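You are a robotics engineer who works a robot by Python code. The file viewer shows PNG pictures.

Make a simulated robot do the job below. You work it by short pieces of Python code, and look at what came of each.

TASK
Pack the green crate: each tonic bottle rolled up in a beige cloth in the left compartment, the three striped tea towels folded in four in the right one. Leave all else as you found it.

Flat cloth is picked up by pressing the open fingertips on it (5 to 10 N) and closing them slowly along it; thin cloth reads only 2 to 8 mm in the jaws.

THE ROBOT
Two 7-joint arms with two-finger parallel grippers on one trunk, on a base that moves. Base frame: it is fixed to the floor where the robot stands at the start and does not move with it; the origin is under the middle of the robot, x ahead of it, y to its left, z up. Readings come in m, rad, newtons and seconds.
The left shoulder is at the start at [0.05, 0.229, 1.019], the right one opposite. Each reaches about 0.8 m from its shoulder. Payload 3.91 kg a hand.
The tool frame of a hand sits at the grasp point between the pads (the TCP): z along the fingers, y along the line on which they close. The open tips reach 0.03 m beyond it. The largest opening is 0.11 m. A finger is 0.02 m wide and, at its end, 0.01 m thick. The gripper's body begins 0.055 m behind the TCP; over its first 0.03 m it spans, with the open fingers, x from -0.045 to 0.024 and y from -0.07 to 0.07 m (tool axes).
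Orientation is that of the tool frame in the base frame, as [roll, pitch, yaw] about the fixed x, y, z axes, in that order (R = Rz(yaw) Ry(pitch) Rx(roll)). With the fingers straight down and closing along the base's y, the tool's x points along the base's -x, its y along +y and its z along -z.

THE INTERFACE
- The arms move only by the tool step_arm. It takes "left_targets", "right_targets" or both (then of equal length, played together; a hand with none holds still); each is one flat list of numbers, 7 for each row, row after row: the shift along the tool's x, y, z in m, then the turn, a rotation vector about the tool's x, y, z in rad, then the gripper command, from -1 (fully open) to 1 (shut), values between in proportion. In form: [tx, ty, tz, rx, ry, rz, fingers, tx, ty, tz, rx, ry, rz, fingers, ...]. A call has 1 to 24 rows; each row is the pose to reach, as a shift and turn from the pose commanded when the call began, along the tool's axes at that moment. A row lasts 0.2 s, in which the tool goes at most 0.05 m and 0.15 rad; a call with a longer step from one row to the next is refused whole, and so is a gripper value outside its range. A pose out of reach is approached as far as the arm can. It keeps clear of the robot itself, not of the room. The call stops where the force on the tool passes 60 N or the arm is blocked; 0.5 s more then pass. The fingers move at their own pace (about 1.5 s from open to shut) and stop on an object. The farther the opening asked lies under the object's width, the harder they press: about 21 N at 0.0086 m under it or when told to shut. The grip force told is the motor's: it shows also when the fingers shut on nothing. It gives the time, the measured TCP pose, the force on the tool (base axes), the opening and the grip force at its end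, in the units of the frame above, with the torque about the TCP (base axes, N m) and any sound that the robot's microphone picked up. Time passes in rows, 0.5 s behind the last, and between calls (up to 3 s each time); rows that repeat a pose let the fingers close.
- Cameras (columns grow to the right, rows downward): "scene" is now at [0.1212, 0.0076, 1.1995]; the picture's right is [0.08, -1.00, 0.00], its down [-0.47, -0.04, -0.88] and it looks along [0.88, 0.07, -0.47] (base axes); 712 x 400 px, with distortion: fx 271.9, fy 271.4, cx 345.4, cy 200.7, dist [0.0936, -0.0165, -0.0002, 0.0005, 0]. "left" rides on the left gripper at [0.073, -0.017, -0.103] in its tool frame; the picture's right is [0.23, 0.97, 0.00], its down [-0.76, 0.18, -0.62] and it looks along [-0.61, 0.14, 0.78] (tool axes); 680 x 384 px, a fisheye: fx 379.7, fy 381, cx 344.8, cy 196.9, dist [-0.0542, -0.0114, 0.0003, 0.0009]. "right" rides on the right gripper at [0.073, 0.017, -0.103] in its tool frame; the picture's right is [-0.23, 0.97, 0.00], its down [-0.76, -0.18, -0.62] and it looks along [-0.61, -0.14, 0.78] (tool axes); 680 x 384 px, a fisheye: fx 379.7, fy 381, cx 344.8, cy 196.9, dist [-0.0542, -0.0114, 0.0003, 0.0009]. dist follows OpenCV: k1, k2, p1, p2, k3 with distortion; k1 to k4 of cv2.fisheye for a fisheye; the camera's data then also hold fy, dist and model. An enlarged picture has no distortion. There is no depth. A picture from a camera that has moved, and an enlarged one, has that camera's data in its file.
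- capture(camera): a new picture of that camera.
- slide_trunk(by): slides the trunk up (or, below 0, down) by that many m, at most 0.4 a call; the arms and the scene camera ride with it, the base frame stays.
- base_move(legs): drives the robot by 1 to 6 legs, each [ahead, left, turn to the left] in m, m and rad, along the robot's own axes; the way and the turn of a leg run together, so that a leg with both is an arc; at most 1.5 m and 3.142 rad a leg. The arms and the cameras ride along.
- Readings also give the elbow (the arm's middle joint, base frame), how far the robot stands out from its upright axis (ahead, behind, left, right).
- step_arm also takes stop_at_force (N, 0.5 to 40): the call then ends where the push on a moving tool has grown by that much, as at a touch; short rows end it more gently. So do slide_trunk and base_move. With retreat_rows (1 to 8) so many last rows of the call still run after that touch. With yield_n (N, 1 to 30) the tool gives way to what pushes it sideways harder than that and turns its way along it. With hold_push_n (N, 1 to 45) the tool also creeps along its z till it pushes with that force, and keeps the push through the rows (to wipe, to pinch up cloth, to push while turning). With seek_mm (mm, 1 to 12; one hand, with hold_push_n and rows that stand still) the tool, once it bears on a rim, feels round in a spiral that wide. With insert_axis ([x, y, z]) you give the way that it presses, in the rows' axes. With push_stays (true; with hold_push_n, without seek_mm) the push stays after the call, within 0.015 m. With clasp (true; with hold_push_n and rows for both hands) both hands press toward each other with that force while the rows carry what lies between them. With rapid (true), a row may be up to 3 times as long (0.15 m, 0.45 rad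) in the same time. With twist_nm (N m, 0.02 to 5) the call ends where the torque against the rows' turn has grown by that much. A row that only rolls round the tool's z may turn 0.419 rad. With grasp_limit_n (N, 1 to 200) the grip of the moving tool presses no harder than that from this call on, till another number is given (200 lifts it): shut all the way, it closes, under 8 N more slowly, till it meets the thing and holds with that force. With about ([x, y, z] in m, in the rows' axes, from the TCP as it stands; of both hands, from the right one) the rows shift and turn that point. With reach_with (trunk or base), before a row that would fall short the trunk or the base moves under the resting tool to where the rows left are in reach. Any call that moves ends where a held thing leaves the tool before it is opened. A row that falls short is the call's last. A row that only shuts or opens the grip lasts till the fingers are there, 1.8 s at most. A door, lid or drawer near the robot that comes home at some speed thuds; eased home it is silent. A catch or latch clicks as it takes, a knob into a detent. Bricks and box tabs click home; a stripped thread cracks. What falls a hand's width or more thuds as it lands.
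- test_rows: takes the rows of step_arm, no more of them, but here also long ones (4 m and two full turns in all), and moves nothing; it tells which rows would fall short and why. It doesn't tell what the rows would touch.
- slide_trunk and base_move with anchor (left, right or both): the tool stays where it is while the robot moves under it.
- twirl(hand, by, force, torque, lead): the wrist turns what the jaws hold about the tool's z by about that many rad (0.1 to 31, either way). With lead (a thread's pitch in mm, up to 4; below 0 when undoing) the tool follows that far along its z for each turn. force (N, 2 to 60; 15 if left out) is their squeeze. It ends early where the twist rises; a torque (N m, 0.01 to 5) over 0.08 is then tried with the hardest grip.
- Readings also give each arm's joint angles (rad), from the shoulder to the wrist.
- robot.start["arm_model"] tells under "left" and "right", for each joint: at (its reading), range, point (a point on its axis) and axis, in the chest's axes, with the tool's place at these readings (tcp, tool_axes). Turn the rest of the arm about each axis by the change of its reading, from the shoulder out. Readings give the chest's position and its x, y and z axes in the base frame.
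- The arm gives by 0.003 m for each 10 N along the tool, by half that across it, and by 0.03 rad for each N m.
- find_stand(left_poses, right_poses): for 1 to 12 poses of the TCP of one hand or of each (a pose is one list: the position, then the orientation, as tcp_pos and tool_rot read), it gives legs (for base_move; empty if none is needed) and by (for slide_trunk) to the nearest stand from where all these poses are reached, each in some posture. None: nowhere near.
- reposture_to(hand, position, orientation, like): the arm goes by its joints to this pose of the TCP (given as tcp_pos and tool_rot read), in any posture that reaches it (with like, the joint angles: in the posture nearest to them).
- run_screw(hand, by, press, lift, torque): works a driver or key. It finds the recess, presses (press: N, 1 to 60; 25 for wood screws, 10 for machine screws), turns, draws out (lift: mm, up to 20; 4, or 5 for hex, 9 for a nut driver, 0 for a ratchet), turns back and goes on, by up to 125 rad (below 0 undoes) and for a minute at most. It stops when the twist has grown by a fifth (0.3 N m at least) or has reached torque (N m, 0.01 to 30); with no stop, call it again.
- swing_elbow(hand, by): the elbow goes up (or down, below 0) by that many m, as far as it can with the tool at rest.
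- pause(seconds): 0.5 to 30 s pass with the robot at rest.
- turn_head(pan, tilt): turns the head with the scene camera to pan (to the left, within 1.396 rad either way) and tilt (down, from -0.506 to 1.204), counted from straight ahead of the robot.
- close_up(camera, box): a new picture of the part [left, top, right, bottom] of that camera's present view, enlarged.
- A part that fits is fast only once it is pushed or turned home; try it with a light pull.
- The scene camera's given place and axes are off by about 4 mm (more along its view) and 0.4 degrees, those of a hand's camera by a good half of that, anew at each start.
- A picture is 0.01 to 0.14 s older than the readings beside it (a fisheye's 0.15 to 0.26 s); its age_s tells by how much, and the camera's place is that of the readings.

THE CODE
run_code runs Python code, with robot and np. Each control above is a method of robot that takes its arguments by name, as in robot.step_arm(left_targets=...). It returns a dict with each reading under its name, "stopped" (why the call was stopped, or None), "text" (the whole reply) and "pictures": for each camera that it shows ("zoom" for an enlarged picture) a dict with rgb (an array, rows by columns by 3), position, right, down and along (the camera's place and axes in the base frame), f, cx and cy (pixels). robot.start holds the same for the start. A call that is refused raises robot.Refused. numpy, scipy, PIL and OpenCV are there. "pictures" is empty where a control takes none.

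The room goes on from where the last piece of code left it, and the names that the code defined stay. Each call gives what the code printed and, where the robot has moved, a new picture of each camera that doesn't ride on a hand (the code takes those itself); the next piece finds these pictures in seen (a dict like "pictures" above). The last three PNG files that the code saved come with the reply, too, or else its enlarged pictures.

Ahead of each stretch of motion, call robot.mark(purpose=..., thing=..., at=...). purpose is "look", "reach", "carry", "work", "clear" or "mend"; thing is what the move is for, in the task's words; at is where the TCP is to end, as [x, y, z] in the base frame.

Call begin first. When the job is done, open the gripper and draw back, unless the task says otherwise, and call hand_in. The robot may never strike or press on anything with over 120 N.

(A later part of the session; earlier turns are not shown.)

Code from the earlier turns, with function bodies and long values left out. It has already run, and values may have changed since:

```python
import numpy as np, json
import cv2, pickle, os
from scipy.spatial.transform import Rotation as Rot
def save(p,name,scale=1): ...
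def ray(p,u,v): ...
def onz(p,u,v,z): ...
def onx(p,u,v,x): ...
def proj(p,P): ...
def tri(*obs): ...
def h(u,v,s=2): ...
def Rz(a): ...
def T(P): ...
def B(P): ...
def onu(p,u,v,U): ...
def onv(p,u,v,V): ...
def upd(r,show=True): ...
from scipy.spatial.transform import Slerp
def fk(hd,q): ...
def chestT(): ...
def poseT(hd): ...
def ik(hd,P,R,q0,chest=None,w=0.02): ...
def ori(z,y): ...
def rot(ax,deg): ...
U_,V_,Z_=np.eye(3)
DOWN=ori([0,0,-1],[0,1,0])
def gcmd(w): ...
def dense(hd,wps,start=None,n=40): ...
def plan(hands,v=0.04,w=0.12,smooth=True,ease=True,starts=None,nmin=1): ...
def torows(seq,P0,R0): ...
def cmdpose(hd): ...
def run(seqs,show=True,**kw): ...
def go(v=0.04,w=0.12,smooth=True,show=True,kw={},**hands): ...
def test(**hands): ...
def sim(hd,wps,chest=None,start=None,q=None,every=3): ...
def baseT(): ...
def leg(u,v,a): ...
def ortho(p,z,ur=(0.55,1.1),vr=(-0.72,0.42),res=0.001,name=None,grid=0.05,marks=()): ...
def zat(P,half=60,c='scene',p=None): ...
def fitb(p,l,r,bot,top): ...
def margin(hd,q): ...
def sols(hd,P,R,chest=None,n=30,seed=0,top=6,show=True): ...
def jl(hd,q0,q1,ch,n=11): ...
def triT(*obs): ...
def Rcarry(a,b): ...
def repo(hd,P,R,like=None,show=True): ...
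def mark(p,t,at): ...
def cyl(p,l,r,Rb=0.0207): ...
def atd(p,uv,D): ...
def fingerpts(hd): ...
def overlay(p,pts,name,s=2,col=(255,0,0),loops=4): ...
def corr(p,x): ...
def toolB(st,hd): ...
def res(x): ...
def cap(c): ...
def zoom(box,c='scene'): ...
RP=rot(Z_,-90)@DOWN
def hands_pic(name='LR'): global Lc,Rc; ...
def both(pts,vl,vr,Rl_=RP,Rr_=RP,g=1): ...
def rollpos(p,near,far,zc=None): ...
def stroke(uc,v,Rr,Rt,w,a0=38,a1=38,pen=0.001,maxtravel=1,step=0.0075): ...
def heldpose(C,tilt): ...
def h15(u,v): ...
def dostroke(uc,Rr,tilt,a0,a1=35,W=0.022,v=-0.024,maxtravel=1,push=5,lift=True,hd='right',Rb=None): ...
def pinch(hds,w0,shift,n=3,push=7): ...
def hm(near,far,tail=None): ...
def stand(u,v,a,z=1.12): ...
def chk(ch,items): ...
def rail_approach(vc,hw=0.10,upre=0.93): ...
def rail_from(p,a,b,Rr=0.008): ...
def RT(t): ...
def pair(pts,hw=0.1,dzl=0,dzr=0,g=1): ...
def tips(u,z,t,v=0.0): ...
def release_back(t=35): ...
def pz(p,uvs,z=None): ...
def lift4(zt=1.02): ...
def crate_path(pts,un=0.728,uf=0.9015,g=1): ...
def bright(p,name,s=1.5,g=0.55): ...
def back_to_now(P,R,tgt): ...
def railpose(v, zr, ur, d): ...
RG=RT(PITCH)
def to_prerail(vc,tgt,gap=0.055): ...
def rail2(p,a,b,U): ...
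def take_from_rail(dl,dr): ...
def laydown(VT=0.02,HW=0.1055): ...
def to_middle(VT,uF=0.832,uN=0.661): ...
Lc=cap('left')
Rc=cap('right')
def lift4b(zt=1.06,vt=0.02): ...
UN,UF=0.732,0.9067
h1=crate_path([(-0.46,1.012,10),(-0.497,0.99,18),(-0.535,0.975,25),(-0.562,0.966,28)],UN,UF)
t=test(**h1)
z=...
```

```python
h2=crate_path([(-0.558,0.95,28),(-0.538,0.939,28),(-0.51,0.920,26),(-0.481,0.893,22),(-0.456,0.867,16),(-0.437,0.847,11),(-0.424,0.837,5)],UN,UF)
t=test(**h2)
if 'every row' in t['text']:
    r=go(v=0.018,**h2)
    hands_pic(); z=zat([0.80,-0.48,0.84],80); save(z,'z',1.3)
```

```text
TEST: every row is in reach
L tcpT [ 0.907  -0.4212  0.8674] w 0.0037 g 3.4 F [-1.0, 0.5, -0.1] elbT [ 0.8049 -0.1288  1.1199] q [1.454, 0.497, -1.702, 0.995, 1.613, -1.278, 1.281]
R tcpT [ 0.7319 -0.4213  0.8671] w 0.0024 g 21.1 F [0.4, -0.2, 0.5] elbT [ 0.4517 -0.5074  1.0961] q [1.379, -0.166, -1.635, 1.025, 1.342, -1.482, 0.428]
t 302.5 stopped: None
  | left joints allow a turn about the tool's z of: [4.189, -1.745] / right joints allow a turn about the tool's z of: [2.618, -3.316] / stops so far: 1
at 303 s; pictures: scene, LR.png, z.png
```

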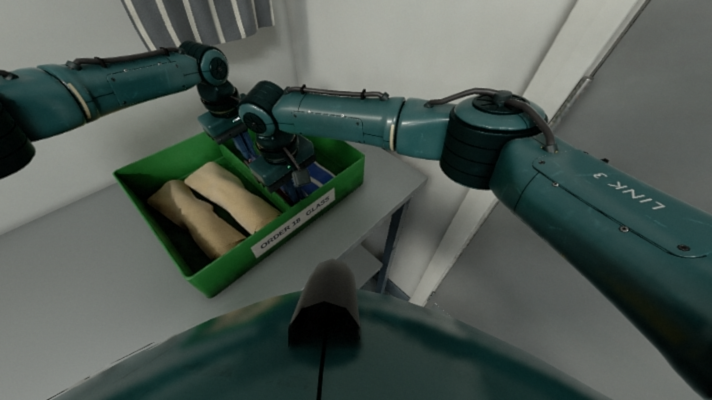

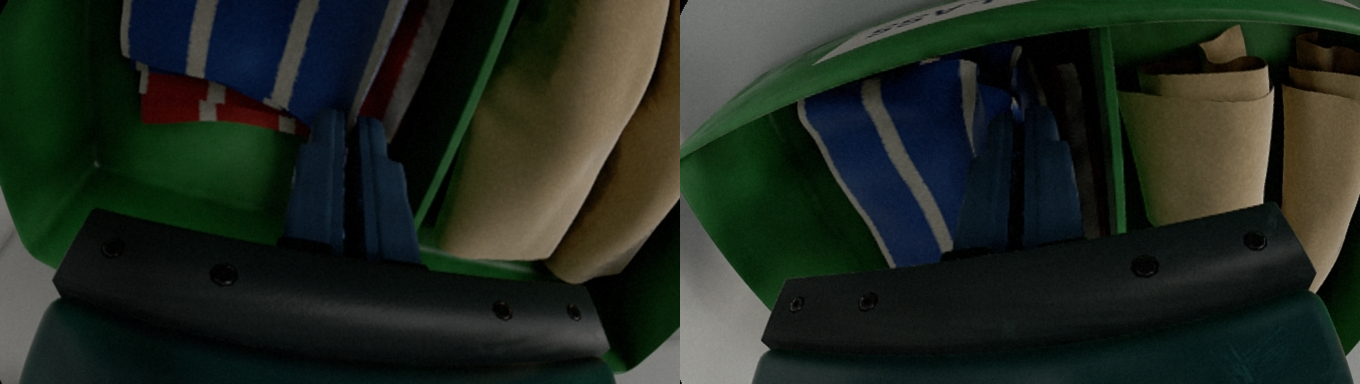

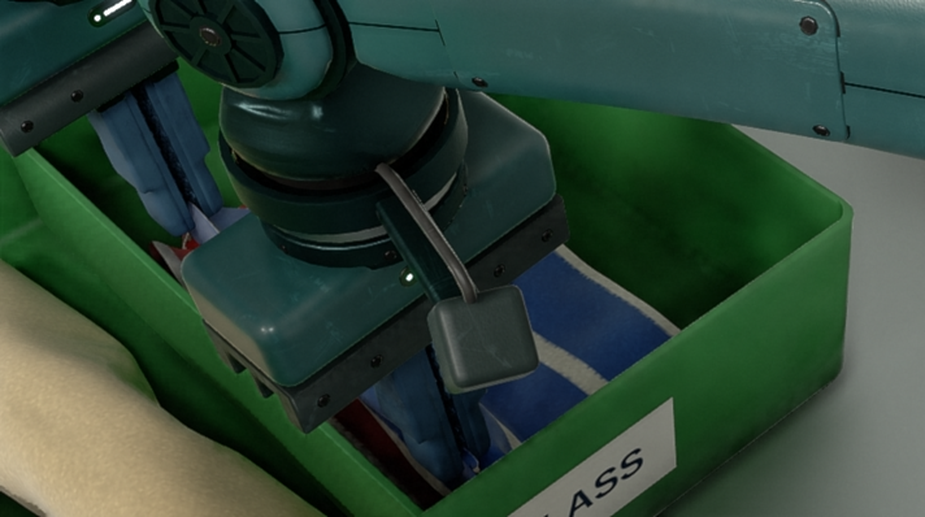

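```python
mark('clear','blue striped tea towel',[UF,-0.425,0.99])
sq={}
for hd in('left','right'):
    P,R=poseT(hd); R=rot(U_,-5)@DOWN
    sq[hd]=[(P+[0,-0.002,0],R,gcmd(0.013)),(P+[0,-0.004,0.001],R,gcmd(0.022))]+[(P+[0,-0.004,d],R,gcmd(0.022)) for d in(0.008,0.022,0.045,0.075,0.105,0.125)]
r=run(sq)
hands_pic(); z=zat([0.80,-0.48,0.84],80); save(z,'z',1.3)
```

```text
L tcpT [ 0.9066 -0.4254  0.9923] w 0.0218 g 0.0 F [0.0, 0.2, 0.1] elbT [ 0.8073 -0.1251  1.1799] q [1.669, 0.515, -1.67, 1.037, 1.691, -1.487, 1.304]
R tcpT [ 0.732  -0.4256  0.9926] w 0.0224 g 0.0 F [-0.6, -0.3, 0.5] elbT [ 0.4524 -0.5176  1.161 ] q [1.587, -0.145, -1.497, 1.075, 1.475, -1.679, 0.428]
t 304.7 stopped: None
  | left joints allow a turn about the tool's z of: [4.189, -1.745] / right joints allow a turn about the tool's z of: [2.618, -3.316] / stops so far: 1
at 305 s; pictures: scene, LR.png, z.png
```

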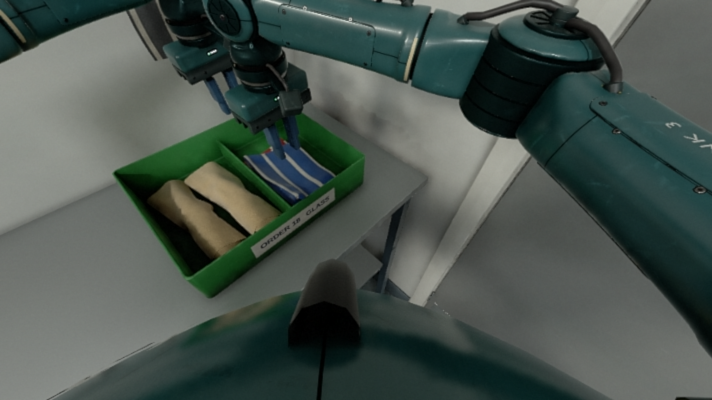

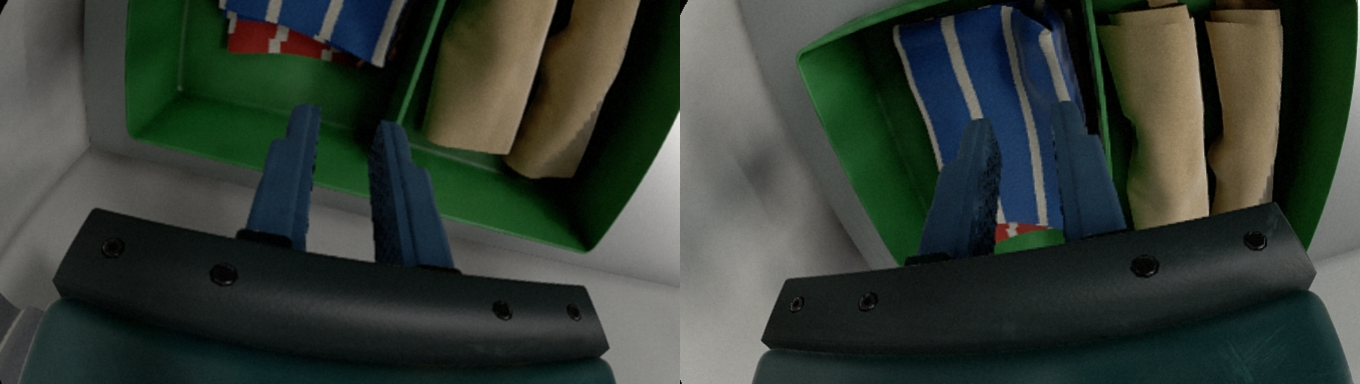

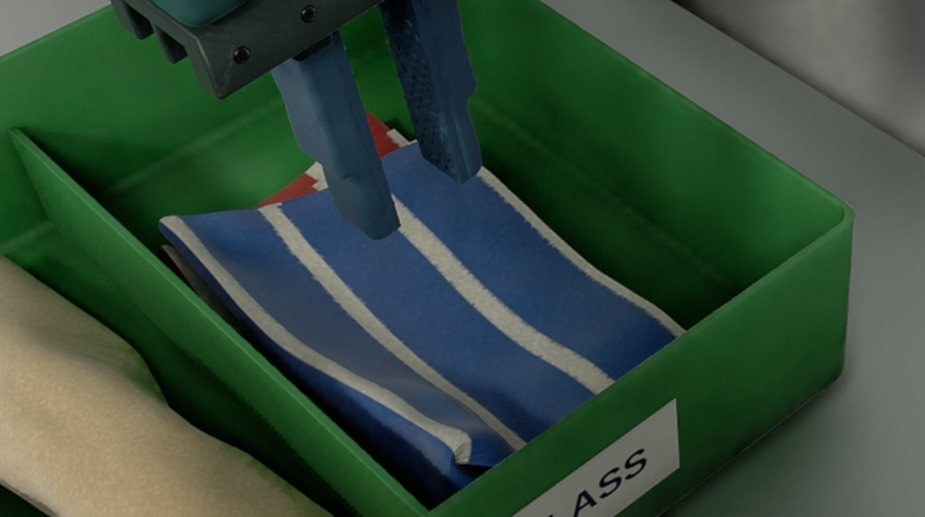

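```python
vc=-0.496
print(chestT())
for st in [(0.319,-0.153,-44.8),(0.32,-0.153,-35),(0.32,-0.14,-25),(0.32,-0.18,-25)]:
    print(st)
    ch=stand(*st,z=1.155)
    items=[]
    for hd,s,zr in(('left',1,1.2645),('right',-1,1.2705)):
        items+=[('pre',hd,railpose(vc+s*0.1,zr,1.004,-0.055),RG),('grip',hd,railpose(vc+s*0.1,zr,1.004,0.008),RG)]
    chk(ch,items)
```

```text
(array([ 0.3181, -0.1512,  1.1549]), array([[ 0.7084,  0.7059,  0.0001],
       [-0.7059,  0.7084, -0.    ],
       [-0.0001,  0.    ,  1.    ]]))
(0.319, -0.153, -44.8)
  pre      l [ 2.28  0.26 -2.54  1.68  0.5  -1.79  0.61] err 0.000 0.00 elb [ 0.73 -0.15  1.34] wr [ 0.75 -0.4   1.17]
  grip     l [ 2.24  0.33 -2.54  1.51  0.42 -1.62  0.53] err 0.000 0.00 elb [ 0.75 -0.13  1.33] wr [ 0.8  -0.4   1.19]
  pre      r [ 1.39 -0.32 -0.26  0.43  2.11 -0.37 -0.22] err 0.000 0.00 elb [ 0.47 -0.48  1.12] wr [ 0.75 -0.6   1.18]
  grip     r [ 1.59 -0.37 -0.64  0.14  2.83 -0.3  -0.53] err 0.043 0.07 elb [ 0.48 -0.46  1.18] wr [ 0.76 -0.57  1.2 ]
(0.32, -0.153, -35)
  pre      l [ 2.24 -0.01 -2.54  1.49  0.61 -1.64  0.65] err 0.000 0.00 elb [ 0.69 -0.15  1.34] wr [ 0.75 -0.4   1.17]
  grip     l [ 2.18  0.05 -2.54  1.3   0.52 -1.48  0.57] err 0.000 0.00 elb [ 0.71 -0.14  1.32] wr [ 0.8  -0.4   1.19]
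  pre      r [ 1.43  0.22 -1.17  0.92  1.43  0.14  1.36] err 0.000 0.00 elb [ 0.45 -0.59  1.12] wr [ 0.75 -0.6   1.18]
  grip     r [ 1.66 -0.17 -1.73  0.14  0.99  0.4   2.4 ] err 0.007 0.01 elb [ 0.52 -0.48  1.18] wr [ 0.8  -0.59  1.2 ]
(0.32, -0.14, -25)
  pre      l [ 2.16 -0.26 -2.5   1.2   0.66 -1.49  0.61] err 0.000 0.00 elb [ 0.65 -0.14  1.31] wr [ 0.75 -0.4   1.17]
  grip     l [ 2.07 -0.23 -2.54  0.95  0.61 -1.31  0.52] err 0.000 0.00 elb [ 0.67 -0.14  1.28] wr [ 0.8  -0.4   1.19]
  pre      r [ 1.36  0.54 -1.09  1.18  2.15  0.15  0.63] err 0.000 0.00 elb [ 0.45 -0.61  1.1 ] wr [ 0.75 -0.6   1.18]
  grip     r [ 1.65  0.32 -1.58  0.73  1.52  0.29  1.66] err 0.000 0.00 elb [ 0.51 -0.57  1.18] wr [ 0.8 -0.6  1.2]
(0.32, -0.18, -25)
  pre      l [ 2.23 -0.16 -2.5   1.4   0.62 -1.55  0.67] err 0.000 0.00 elb [ 0.66 -0.15  1.33] wr [ 0.75 -0.4   1.17]
  grip     l [ 2.16 -0.13 -2.54  1.18  0.57 -1.37  0.6 ] err 0.000 0.00 elb [ 0.68 -0.15  1.31] wr [ 0.8  -0.4   1.19]
  pre      r [ 0.99 -0.01 -0.09  1.28  0.86 -0.44  0.96] err 0.000 0.00 elb [ 0.52 -0.52  1.  ] wr [ 0.75 -0.6   1.18]
  grip     r [ 1.22 -0.06 -0.11  0.87  1.17 -0.32  0.63] err 0.000 0.00 elb [ 0.55 -0.52  1.07] wr [ 0.8 -0.6  1.2]
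at 305 s; pictures: none, as the robot has not moved
```

```python
vc=-0.496
hands={}
for hd,s,zr in(('left',1,1.2645),('right',-1,1.2705)):
    E=railpose(vc+s*0.1,zr,1.004,-0.06); P,R=poseT(hd)
    sl=Slerp([0,1],Rot.from_matrix([R,RG]))
    if hd=='left': m1=np.array([0.89,-0.385,1.03]); m2=np.array([0.893,-0.372,1.125]); f=(0.17,0.55)
    else: m1=np.array([0.765,-0.505,1.03]); m2=np.array([0.84,-0.575,1.13]); f=(0.2,0.58)
    hands[hd]=[(m1,sl(f[0]).as_matrix(),gcmd(0.038)),(m2,sl(f[1]).as_matrix(),gcmd(0.038)),(E,RG,gcmd(0.038))]
    print(hd,E)
s=plan(hands); print(len(s['left']))
t=test(**{hd:s[hd] for hd in s}) if len(s['left'])<=24 else None
for hd in hands: sim(hd,hands[hd],every=2)
```

```text
left [ 0.9194 -0.396   1.2337]
right [ 0.9194 -0.596   1.2397]
22
TEST: every row is in reach
0 P [ 0.903 -0.417  0.998] q [ 1.69  0.53 -1.69  1.1   1.66 -1.51  1.32] err 0.000 0.00 elb [ 0.81 -0.12  1.19] wr [ 0.9  -0.41  1.19]
2 P [ 0.892 -0.39   1.02 ] q [ 1.78  0.55 -1.77  1.27  1.57 -1.62  1.35] err 0.000 0.00 elb [ 0.81 -0.11  1.21] wr [ 0.85 -0.41  1.21]
4 P [ 0.89  -0.381  1.044] q [ 1.86  0.5  -1.84  1.32  1.48 -1.73  1.3 ] err 0.000 0.00 elb [ 0.8  -0.12  1.23] wr [ 0.82 -0.42  1.22]
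6 P [ 0.891 -0.377  1.069] q [ 1.92  0.45 -1.91  1.36  1.39 -1.81  1.24] err 0.000 0.00 elb [ 0.79 -0.13  1.25] wr [ 0.79 -0.43  1.22]
8 P [ 0.891 -0.373  1.094] q [ 1.98  0.39 -1.99  1.4   1.29 -1.88  1.16] err 0.000 0.00 elb [ 0.78 -0.14  1.26] wr [ 0.77 -0.44  1.22]
10 P [ 0.893 -0.372  1.119] q [ 2.04  0.35 -2.08  1.46  1.19 -1.92  1.07] err 0.000 0.00 elb [ 0.77 -0.15  1.28] wr [ 0.74 -0.44  1.21]
12 P [ 0.895 -0.373  1.144] q [ 2.1   0.31 -2.17  1.52  1.08 -1.94  0.97] err 0.000 0.00 elb [ 0.76 -0.16  1.3 ] wr [ 0.73 -0.44  1.2 ]
14 P [ 0.899 -0.376  1.168] q [ 2.15  0.27 -2.27  1.57  0.96 -1.93  0.88] err 0.000 0.00 elb [ 0.75 -0.16  1.31] wr [ 0.72 -0.43  1.19]
16 P [ 0.906 -0.382  1.193] q [ 2.21  0.25 -2.38  1.62  0.83 -1.89  0.79] err 0.000 0.00 elb [ 0.74 -0.16  1.32] wr [ 0.72 -0.42  1.18]
18 P [ 0.913 -0.389  1.216] q [ 2.27  0.22 -2.5   1.67  0.68 -1.83  0.71] err 0.000 0.00 elb [ 0.73 -0.16  1.34] wr [ 0.73 -0.41  1.17]
20 P [ 0.919 -0.396  1.234] q [ 2.28  0.25 -2.54  1.69  0.51 -1.8   0.61] err 0.000 0.00 elb [ 0.73 -0.15  1.34] wr [ 0.74 -0.4   1.17]
0 P [ 0.736 -0.438  0.997] q [ 1.58 -0.11 -1.47  1.08  1.48 -1.64  0.42] err 0.000 0.00 elb [ 0.45 -0.53  1.16] wr [ 0.73 -0.43  1.19]
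2 P [ 0.752 -0.481  1.015] q [ 1.56  0.01 -1.38  1.05  1.51 -1.52  0.39] err 0.000 0.00 elb [ 0.42 -0.55  1.15] wr [ 0.72 -0.5   1.2 ]
4 P [ 0.77  -0.512  1.036] q [ 1.53  0.07 -1.28  1.01  1.55 -1.4   0.37] err 0.000 0.00 elb [ 0.41 -0.57  1.15] wr [ 0.7  -0.55  1.21]
6 P [ 0.789 -0.536  1.061] q [ 1.5   0.1  -1.18  0.95  1.6  -1.29  0.36] err 0.000 0.00 elb [ 0.4  -0.58  1.14] wr [ 0.69 -0.59  1.21]
8 P [ 0.809 -0.555  1.088] q [ 1.47  0.11 -1.08  0.89  1.65 -1.17  0.35] err 0.000 0.00 elb [ 0.4  -0.58  1.13] wr [ 0.69 -0.62  1.21]
10 P [ 0.83  -0.57   1.116] q [ 1.44  0.1  -0.99  0.84  1.7  -1.03  0.36] err 0.000 0.00 elb [ 0.4  -0.58  1.13] wr [ 0.68 -0.64  1.21]
12 P [ 0.849 -0.579  1.142] q [ 1.41  0.08 -0.9   0.81  1.74 -0.88  0.37] err 0.000 0.00 elb [ 0.4  -0.57  1.12] wr [ 0.68 -0.65  1.2 ]
14 P [ 0.868 -0.586  1.169] q [ 1.37  0.03 -0.82  0.78  1.78 -0.71  0.37] err 0.000 0.00 elb [ 0.41 -0.56  1.11] wr [ 0.69 -0.64  1.19]
16 P [ 0.887 -0.592  1.195] q [ 1.34 -0.05 -0.71  0.72  1.83 -0.55  0.32] err 0.000 0.00 elb [ 0.43 -0.54  1.1 ] wr [ 0.7  -0.63  1.18]
18 P [ 0.906 -0.595  1.221] q [ 1.33 -0.17 -0.53  0.62  1.93 -0.41  0.15] err 0.000 0.00 elb [ 0.45 -0.51  1.1 ] wr [ 0.72 -0.61  1.18]
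20 P [ 0.919 -0.596  1.24 ] q [ 1.37 -0.31 -0.27  0.47  2.06 -0.36 -0.17] err 0.000 0.00 elb [ 0.47 -0.48  1.11] wr [ 0.74 -0.6   1.17]
at 305 s; pictures: scene
```

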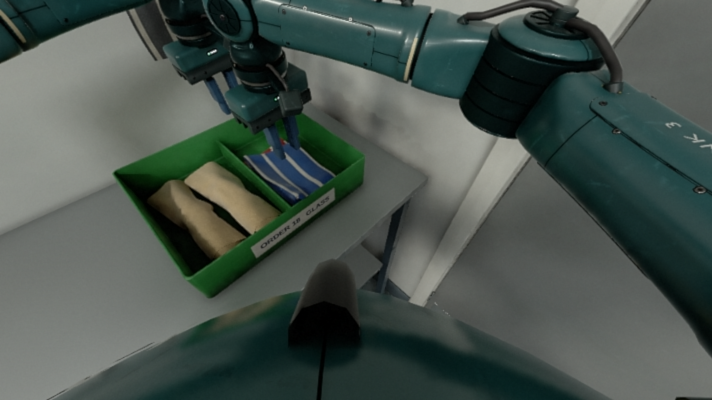

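```python
print(np.abs(rot(V_,-110)@RP-RG).max(), np.abs(rot(Z_,90)@RP-DOWN).max())
def Rf(f): return rot(V_,-110*f)@rot(Z_,90*(1-f))@RP
hands={}
for hd,s,zr in(('left',1,1.2645),('right',-1,1.2705)):
    E=railpose(vc+s*0.1,zr,1.004,-0.06)
    if hd=='left': pts=[(0.897,-0.395,1.015),(0.892,-0.378,1.055),(0.895,-0.375,1.115),(0.903,-0.382,1.17),E]
    else: pts=[(0.745,-0.485,1.015),(0.775,-0.545,1.055),(0.825,-0.578,1.118),(0.87,-0.59,1.175),E]
    hands[hd]=[(np.array(P),Rf(f),gcmd(w)) for P,f,w in zip(pts,(0.1,0.27,0.52,0.75,1),(0.03,0.038,0.038,0.038,0.038))]
s=plan(hands); print(len(s['left']))
t=test(**{hd:s[hd] for hd in s})
for hd in hands: sim(hd,hands[hd],every=2)
```

```text
0.0 0.0
22
TEST: every row is in reach
0 P [ 0.904 -0.416  0.998] q [ 1.69  0.54 -1.69  1.12  1.66 -1.5   1.31] err 0.000 0.00 elb [ 0.81 -0.12  1.19] wr [ 0.9  -0.4   1.19]
2 P [ 0.896 -0.393  1.018] q [ 1.78  0.6  -1.75  1.33  1.53 -1.54  1.32] err 0.000 0.00 elb [ 0.81 -0.1   1.21] wr [ 0.86 -0.39  1.2 ]
4 P [ 0.893 -0.381  1.041] q [ 1.85  0.64 -1.8   1.5   1.4  -1.56  1.3 ] err 0.000 0.00 elb [ 0.81 -0.08  1.22] wr [ 0.82 -0.38  1.22]
6 P [ 0.892 -0.377  1.064] q [ 1.92  0.63 -1.85  1.61  1.27 -1.59  1.25] err 0.000 0.00 elb [ 0.81 -0.08  1.24] wr [ 0.79 -0.38  1.22]
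8 P [ 0.893 -0.376  1.087] q [ 1.98  0.6  -1.92  1.68  1.15 -1.64  1.18] err 0.000 0.00 elb [ 0.8  -0.08  1.26] wr [ 0.76 -0.38  1.22]
10 P [ 0.895 -0.375  1.11 ] q [ 2.04  0.58 -1.99  1.75  1.02 -1.67  1.1 ] err 0.000 0.00 elb [ 0.8  -0.09  1.27] wr [ 0.74 -0.38  1.22]
12 P [ 0.897 -0.376  1.133] q [ 2.1   0.53 -2.07  1.78  0.91 -1.72  1.01] err 0.000 0.00 elb [ 0.79 -0.09  1.29] wr [ 0.72 -0.38  1.21]
14 P [ 0.9   -0.38   1.155] q [ 2.15  0.48 -2.16  1.79  0.8  -1.75  0.91] err 0.000 0.00 elb [ 0.78 -0.1   1.3 ] wr [ 0.72 -0.38  1.2 ]
16 P [ 0.905 -0.384  1.179] q [ 2.19  0.42 -2.26  1.78  0.7  -1.78  0.81] err 0.000 0.00 elb [ 0.77 -0.12  1.31] wr [ 0.72 -0.39  1.19]
18 P [ 0.911 -0.388  1.203] q [ 2.22  0.35 -2.37  1.74  0.61 -1.81  0.71] err 0.000 0.00 elb [ 0.75 -0.13  1.32] wr [ 0.72 -0.39  1.18]
20 P [ 0.918 -0.395  1.228] q [ 2.26  0.28 -2.48  1.7   0.51 -1.81  0.61] err 0.000 0.00 elb [ 0.74 -0.14  1.33] wr [ 0.74 -0.4   1.17]
21 P [ 0.919 -0.396  1.234] q [ 2.26  0.27 -2.51  1.69  0.49 -1.81  0.59] err 0.000 0.00 elb [ 0.74 -0.15  1.33] wr [ 0.74 -0.4   1.17]
0 P [ 0.735 -0.442  0.998] q [ 1.59 -0.1  -1.48  1.09  1.47 -1.64  0.44] err 0.000 0.00 elb [ 0.44 -0.53  1.16] wr [ 0.73 -0.43  1.19]
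2 P [ 0.747 -0.491  1.018] q [ 1.58  0.04 -1.41  1.14  1.44 -1.51  0.48] err 0.000 0.00 elb [ 0.42 -0.56  1.16] wr [ 0.71 -0.49  1.2 ]
4 P [ 0.764 -0.529  1.04 ] q [ 1.57  0.12 -1.35  1.15  1.4  -1.37  0.57] err 0.000 0.00 elb [ 0.4  -0.58  1.16] wr [ 0.69 -0.53  1.22]
6 P [ 0.782 -0.552  1.064] q [ 1.55  0.17 -1.3   1.17  1.34 -1.23  0.68] err 0.000 0.00 elb [ 0.39 -0.59  1.15] wr [ 0.68 -0.55  1.22]
8 P [ 0.801 -0.566  1.088] q [ 1.52  0.2  -1.24  1.17  1.3  -1.08  0.79] err 0.000 0.00 elb [ 0.38 -0.6   1.15] wr [ 0.67 -0.57  1.22]
10 P [ 0.821 -0.576  1.113] q [ 1.49  0.21 -1.19  1.17  1.22 -0.92  0.94] err 0.000 0.00 elb [ 0.38 -0.6   1.14] wr [ 0.67 -0.58  1.22]
12 P [ 0.84  -0.583  1.136] q [ 1.45  0.19 -1.13  1.14  1.18 -0.76  1.04] err 0.000 0.00 elb [ 0.38 -0.59  1.13] wr [ 0.67 -0.59  1.22]
14 P [ 0.858 -0.588  1.16 ] q [ 1.4   0.15 -1.06  1.09  1.13 -0.59  1.14] err 0.000 0.00 elb [ 0.39 -0.59  1.11] wr [ 0.67 -0.59  1.21]
16 P [ 0.877 -0.591  1.184] q [ 1.37  0.08 -0.99  1.    1.14 -0.41  1.17] err 0.000 0.00 elb [ 0.4  -0.57  1.1 ] wr [ 0.69 -0.59  1.2 ]
18 P [ 0.896 -0.594  1.209] q [ 1.34 -0.04 -0.82  0.84  1.48 -0.27  0.79] err 0.000 0.00 elb [ 0.43 -0.54  1.1 ] wr [ 0.71 -0.6   1.19]
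20 P [ 0.915 -0.596  1.234] q [ 1.33 -0.28 -0.32  0.57  1.86 -0.35  0.05] err 0.000 0.00 elb [ 0.46 -0.49  1.1 ] wr [ 0.73 -0.6   1.18]
21 P [ 0.919 -0.596  1.24 ] q [ 1.36 -0.33 -0.18  0.47  1.95 -0.38 -0.14] err 0.000 0.00 elb [ 0.47 -0.48  1.11] wr [ 0.74 -0.6   1.17]
at 305 s; pictures: scene
```

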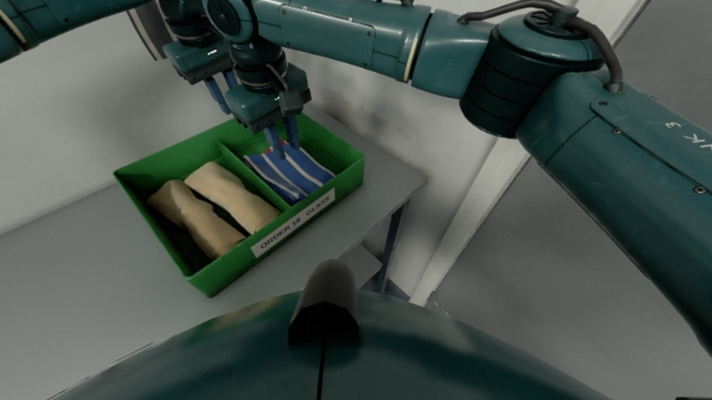

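```python
mark('reach','grey striped tea towel',railpose(vc+0.1,1.2645,1.004,0.008))
r=run(s,stop_at_force=None) if False else run(s)
hands_pic(); save(Lc,'L',2); save(Rc,'R',2)
```

```text
L tcpT [ 0.92   -0.3958  1.2339] w 0.0378 g 0.2 F [-0.1, -2.0, 2.9] elbT [ 0.7517 -0.1358  1.3221] q [2.22, 0.328, -2.431, 1.691, 0.41, -1.834, 0.525]
R tcpT [ 0.9193 -0.5967  1.2393] w 0.0378 g 0.1 F [0.1, -0.8, 0.4] elbT [ 0.4692 -0.4823  1.114 ] q [1.367, -0.318, -0.22, 0.466, 2.009, -0.38, -0.161]
t 309.7 stopped: None
  | left joints allow a turn about the tool's z of: [3.491, -3.84] / right joints allow a turn about the tool's z of: [3.491, -2.793] / stops so far: 1
at 310 s; pictures: scene, LR.png, L.png, R.png
```

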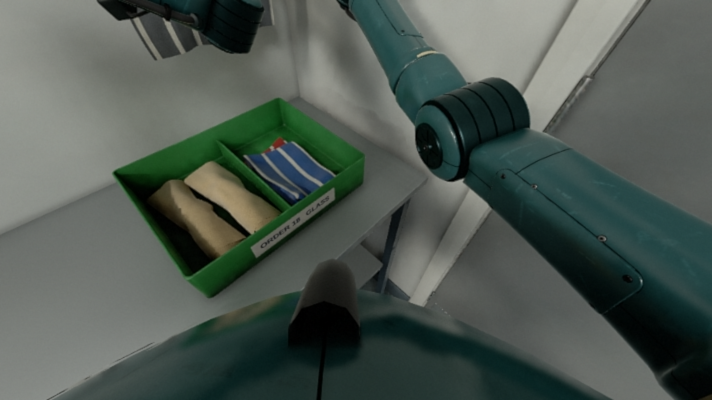

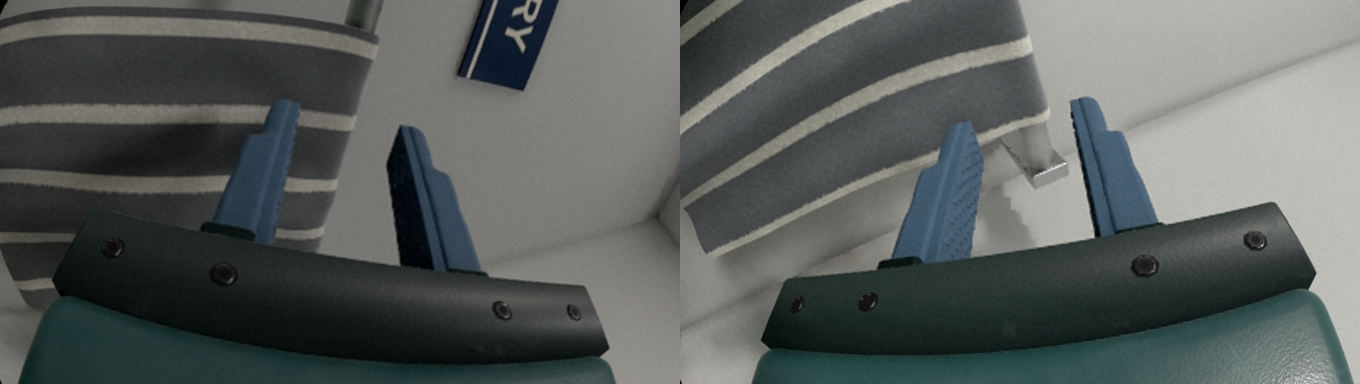

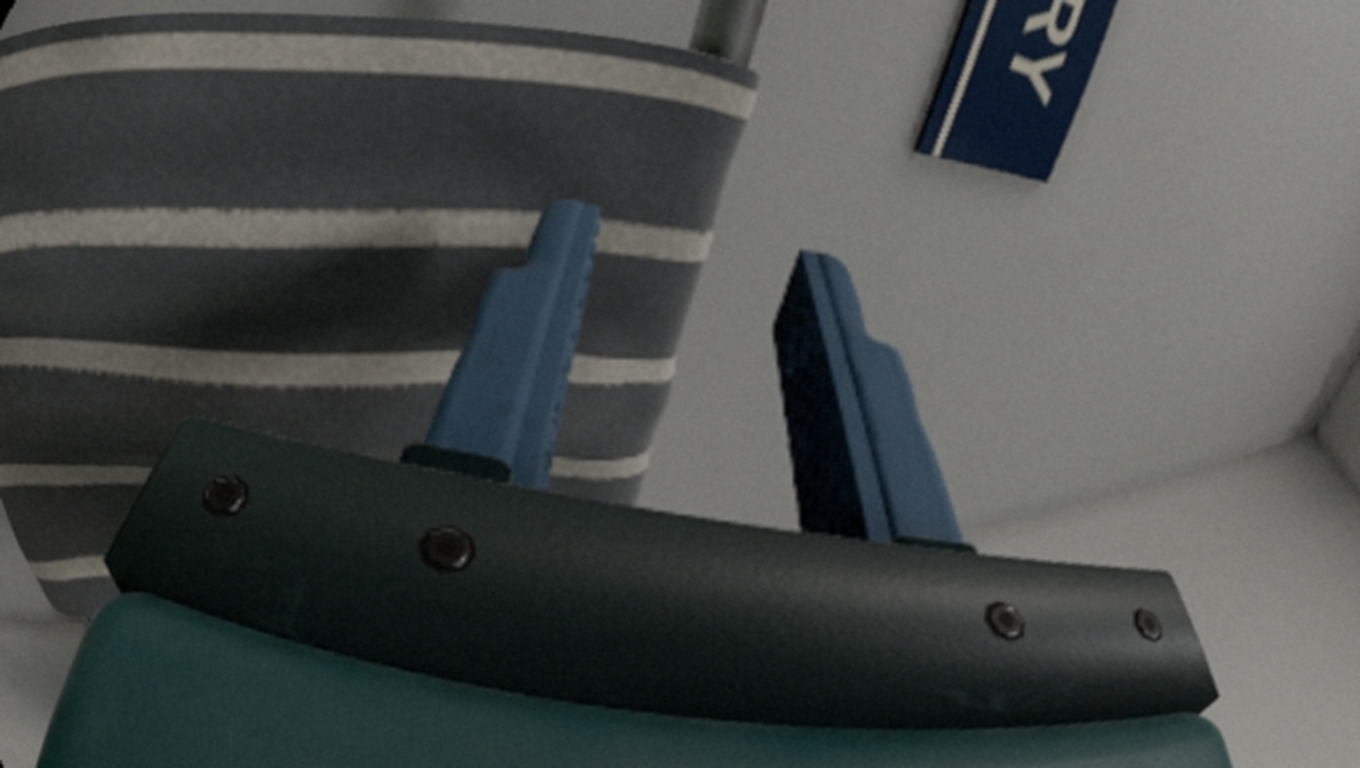

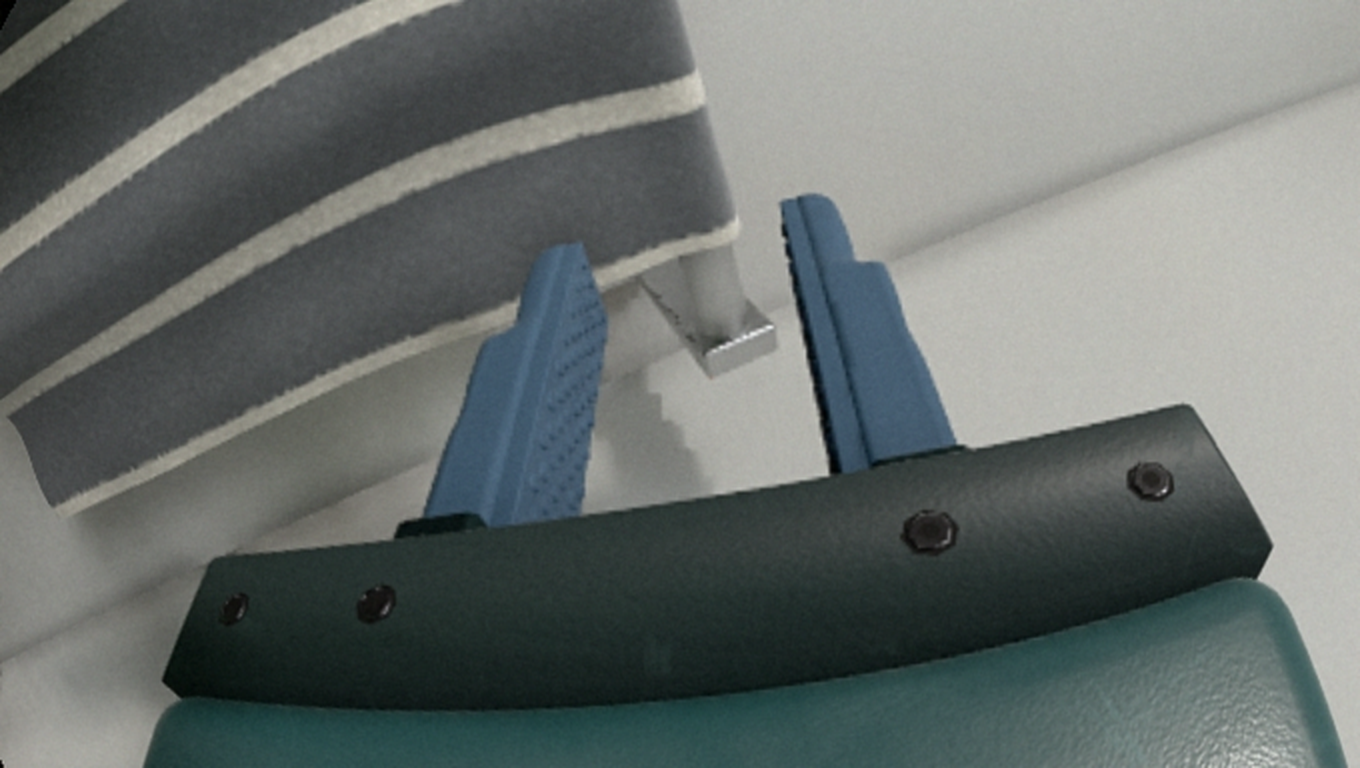

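```python
print('L rail',rail2(Lc,(697,20),(762,25),1.0085))
print('R rail',rail2(Rc,(684,280),(741,270),1.002))
print('left edge',T(onu(Lc,*h(730,63),1.003)),'right edge',T(onu(Rc,*h(712,248),0.998)),'bracket',T(onu(Rc,*h(735,325),0.998)))
tg=(0.32,-0.16,-28)
print(leg(tg[0],tg[1],np.radians(tg[2])))
ch=stand(*tg,z=1.155)
chk(ch,[('pre',hd,*poseT(hd)) for hd in('left','right')]+[('grip',hd,railpose(vc+s_*0.1,zr,1.004,0.008),RG) for hd,s_,zr in(('left',1,1.2645),('right',-1,1.2705))])
```

```text
by width u 0.9992354065074929
L rail (np.float64(1.0038677032537464), np.float64(1.2645510110561153))
by width u 0.9869993313241694
R rail (np.float64(0.9944996656620847), np.float64(1.2666997148699073))
left edge [ 0.9457 -0.4951  1.2673] right edge [ 0.9064 -0.7509  1.2693] bracket [ 0.9029 -0.7776  1.2708]
[0.007772760449610459, -0.0018458461355254177, 0.29730780944158774]
  pre      l [ 2.1  -0.01 -2.29  1.39  0.41 -1.66  0.49] err 0.000 0.00 elb [ 0.7  -0.13  1.3 ] wr [ 0.74 -0.4   1.17]
  pre      r [ 1.03 -0.15  0.09  1.18  0.97 -0.53  0.66] err 0.000 0.00 elb [ 0.52 -0.47  1.01] wr [ 0.74 -0.6   1.17]
  grip     l [ 2.06 -0.   -2.32  1.15  0.38 -1.45  0.45] err 0.000 0.00 elb [ 0.71 -0.13  1.29] wr [ 0.8  -0.4   1.19]
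  grip     r [ 1.32 -0.19  0.19  0.68  1.26 -0.42  0.22] err 0.000 0.00 elb [ 0.55 -0.48  1.1 ] wr [ 0.8 -0.6  1.2]
at 310 s; pictures: none, as the robot has not moved
```

```python
print('left edge',onu(Lc,*h(730,63),1.003),'right edge',onu(Rc,*h(712,248),0.996),'bracket',onu(Rc,*h(735,325),0.996))
r=upd(robot.base_move(legs=[leg(tg[0],tg[1],np.radians(tg[2]))],anchor='both'))
print(baseT())
hands_pic(); save(Lc,'L',2); save(Rc,'R',2)
```

```text
left edge [ 1.003  -0.3653  1.2673] right edge [ 0.996  -0.623   1.2688] bracket [ 0.996  -0.6496  1.2702]
L tcpT [ 0.9212 -0.3931  1.2341] w 0.0378 g 0.1 F [0.5, -1.8, 2.9] elbT [ 0.7077 -0.1249  1.2963] q [2.086, -0.019, -2.271, 1.375, 0.396, -1.676, 0.476]
R tcpT [ 0.9206 -0.5936  1.2399] w 0.0378 g 0.1 F [0.6, -0.8, 0.3] elbT [ 0.4497 -0.6282  1.1158] q [1.41, 0.49, -1.211, 1.203, 2.194, 0.22, 0.661]
t 313.2 stopped: None
  | stops so far: 1
(np.float64(0.32203909062055985), np.float64(-0.15689061193163495), -0.479)
at 313 s; pictures: scene, LR.png, L.png, R.png
```

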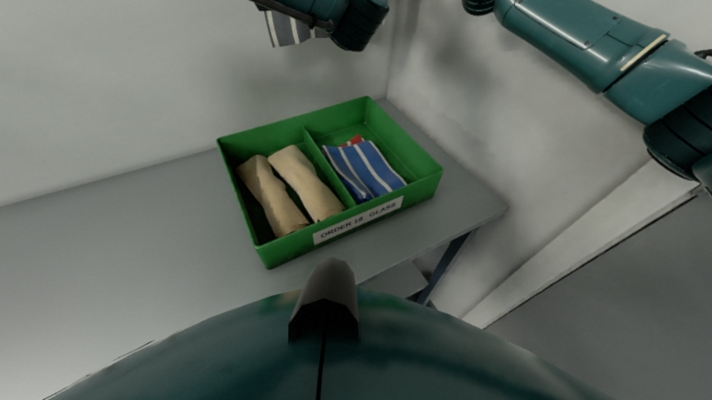

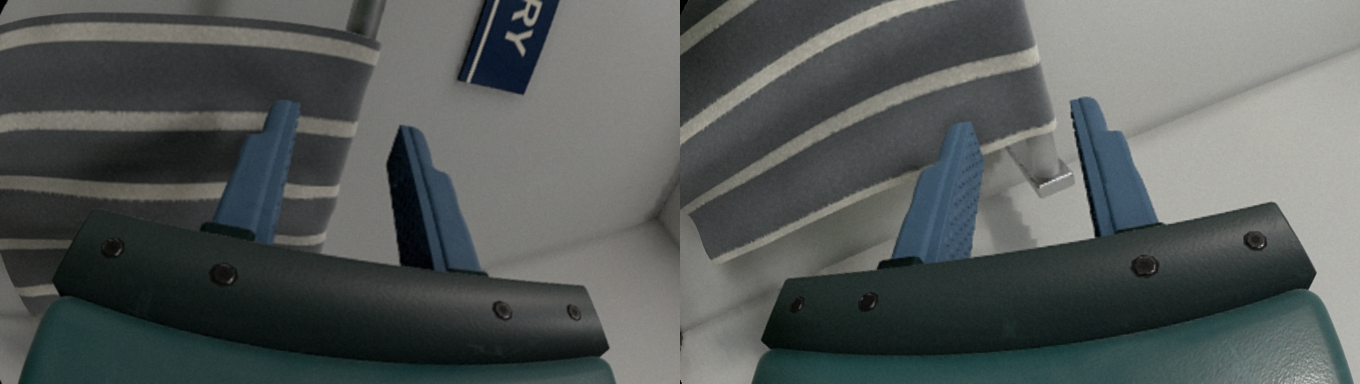

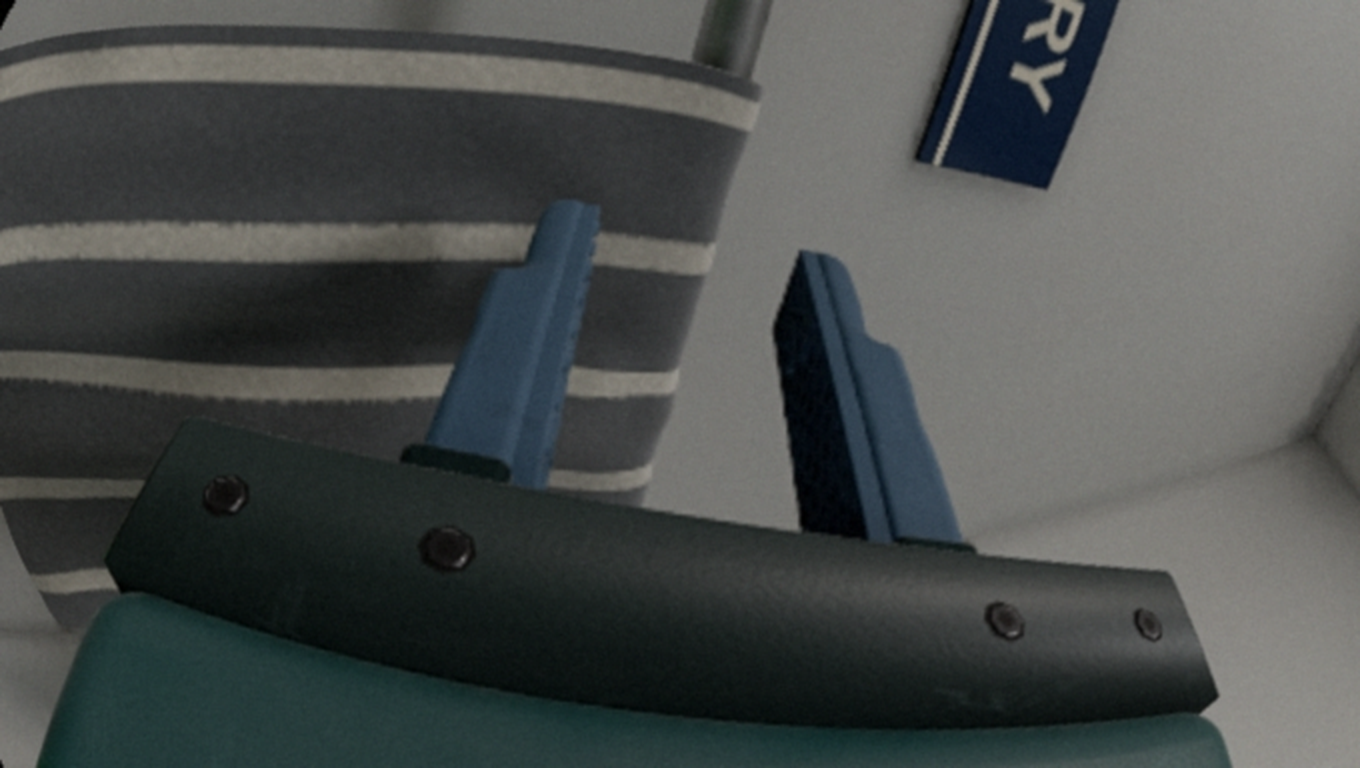

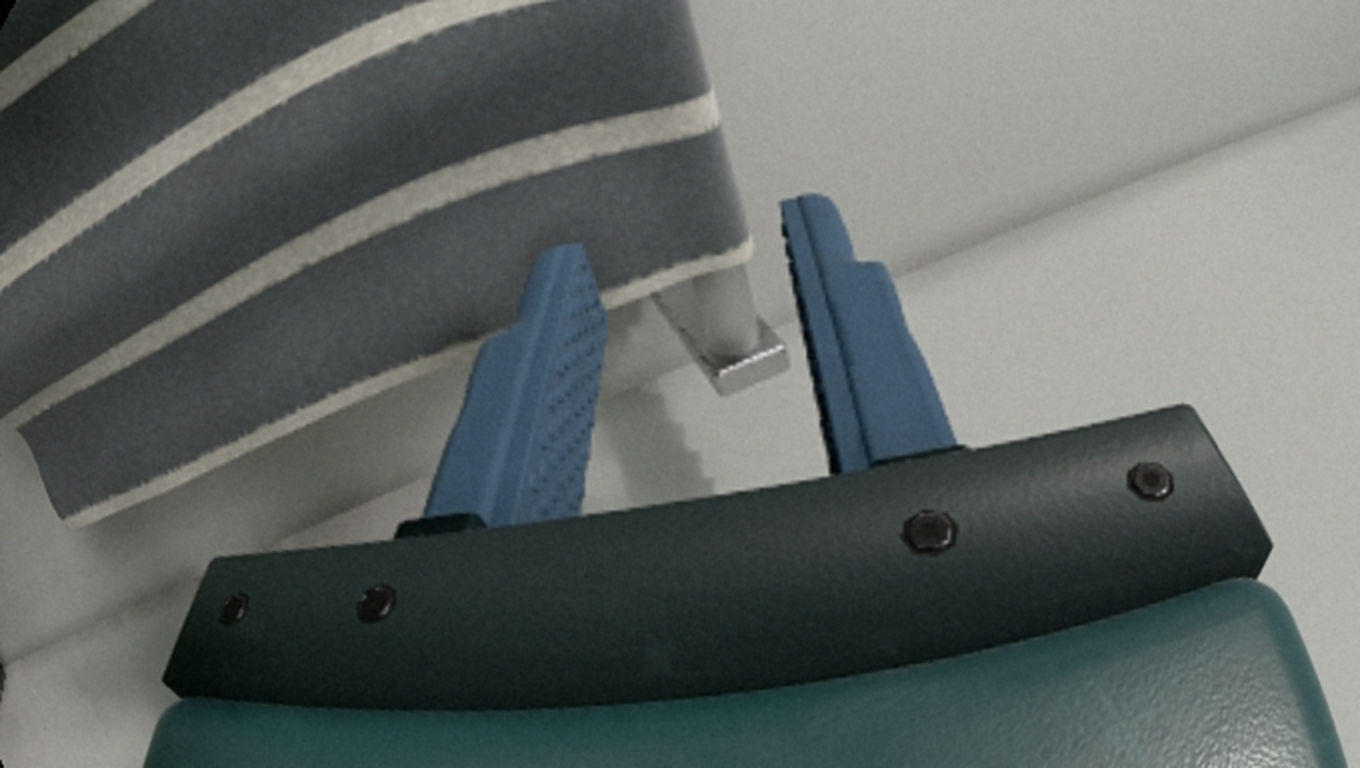

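```python
zl=zoom([325,0,415,51],'left'); zr_=zoom([315,120,405,171],'right')
save(zl,'zl',1); save(zr_,'zr',1)
print('L rail',rail2(Lc,(699,35),(763,40),1.0085))
print('R rail',rail2(Rc,(696,298),(753,288),1.002))
print('left edge',onu(Lc,*h(733,76),1.003),'right edge',onu(Rc,*h(724,267),0.996),'bracket',onu(Rc,*h(748,345),0.996))
```

```text
by width u 1.0009948845678578
L rail (np.float64(1.0047474422839289), np.float64(1.2663001986719185))
by width u 0.9854017730910749
R rail (np.float64(0.9937008865455375), np.float64(1.26833614262434))
left edge [ 1.003  -0.365   1.2688] right edge [ 0.996  -0.6258  1.2705] bracket [ 0.996  -0.6536  1.2724]
at 313 s; pictures: zl.png, zr.png
```

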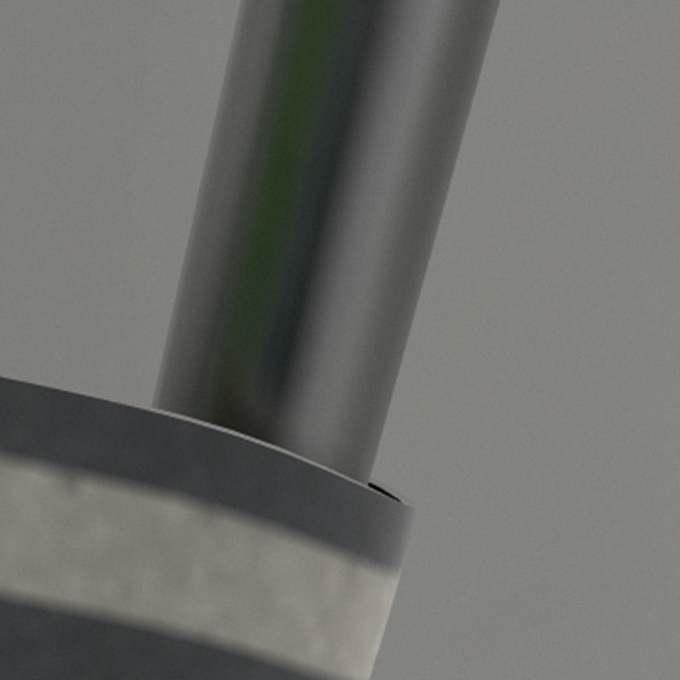

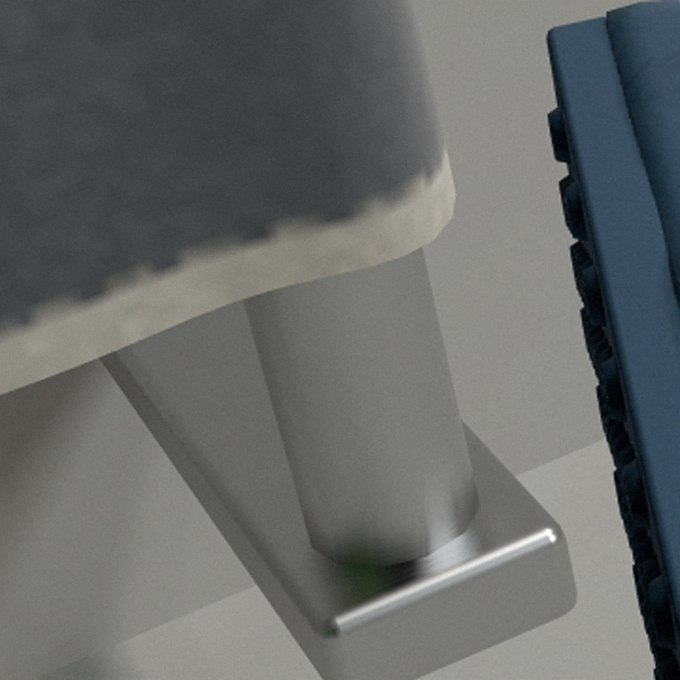

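```python
def edge(p,y,x0,x1):
    im=cv2.GaussianBlur(np.asarray(p['rgb']).astype(float).mean(2),(0,0),2); row=im[y,x0:x1]; d=np.abs(np.gradient(row)); return x0+int(np.argmax(d))
a=(edge(zl,200,180,210),200); b=(edge(zl,255,415,445),255); print(a,b)
print('L',rail2(zl,(2*a[0],2*a[1]),(2*b[0],2*b[1]),1.0085))
a=(edge(zr_,420,262,295),420); b=(edge(zr_,380,440,470),380); print(a,b)
print('R',rail2(zr_,(2*a[0],2*a[1]),(2*b[0],2*b[1]),1.002))
```

```text
(197, 200) (430, 255)
by width u 0.9977260015414546
L (np.float64(1.0031130007707274), np.float64(1.2654753332677302))
(276, 420) (452, 380)
by width u 0.9967634580051427
R (np.float64(0.9993817290025713), np.float64(1.2700163686892674))
at 313 s; pictures: none, as the robot has not moved
```

```python
GL=railpose(-0.395,1.2658,1.005,0.008); GR=railpose(-0.596,1.270,0.9995,0.008)
hh=dict(left=[(GL,RG,gcmd(0.036))],right=[(GR,RG,gcmd(0.036))])
t=test(**hh)
if 'every row' in t['text']:
    r=go(v=0.014,**hh)
    hands_pic()
```

```text
TEST: every row is in reach
L tcpT [ 0.9847 -0.3961  1.2578] w 0.035 g 0.5 F [0.4, -2.0, 2.7] elbT [ 0.727  -0.1156  1.269 ] q [1.986, 0.04, -2.176, 1.141, 0.248, -1.475, 0.354]
R tcpT [ 0.9793 -0.5968  1.2615] w 0.0378 g 0.1 F [0.4, -0.3, 0.2] elbT [ 0.5248 -0.5352  1.0931] q [1.316, 0.07, -0.492, 0.756, 1.833, -0.178, 0.349]
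t 314.9 stopped: None
  | left joints allow a turn about the tool's z of: [3.491, -3.316] / right joints allow a turn about the tool's z of: [3.316, -3.316] / stops so far: 1
at 316 s; pictures: scene, LR.png
```

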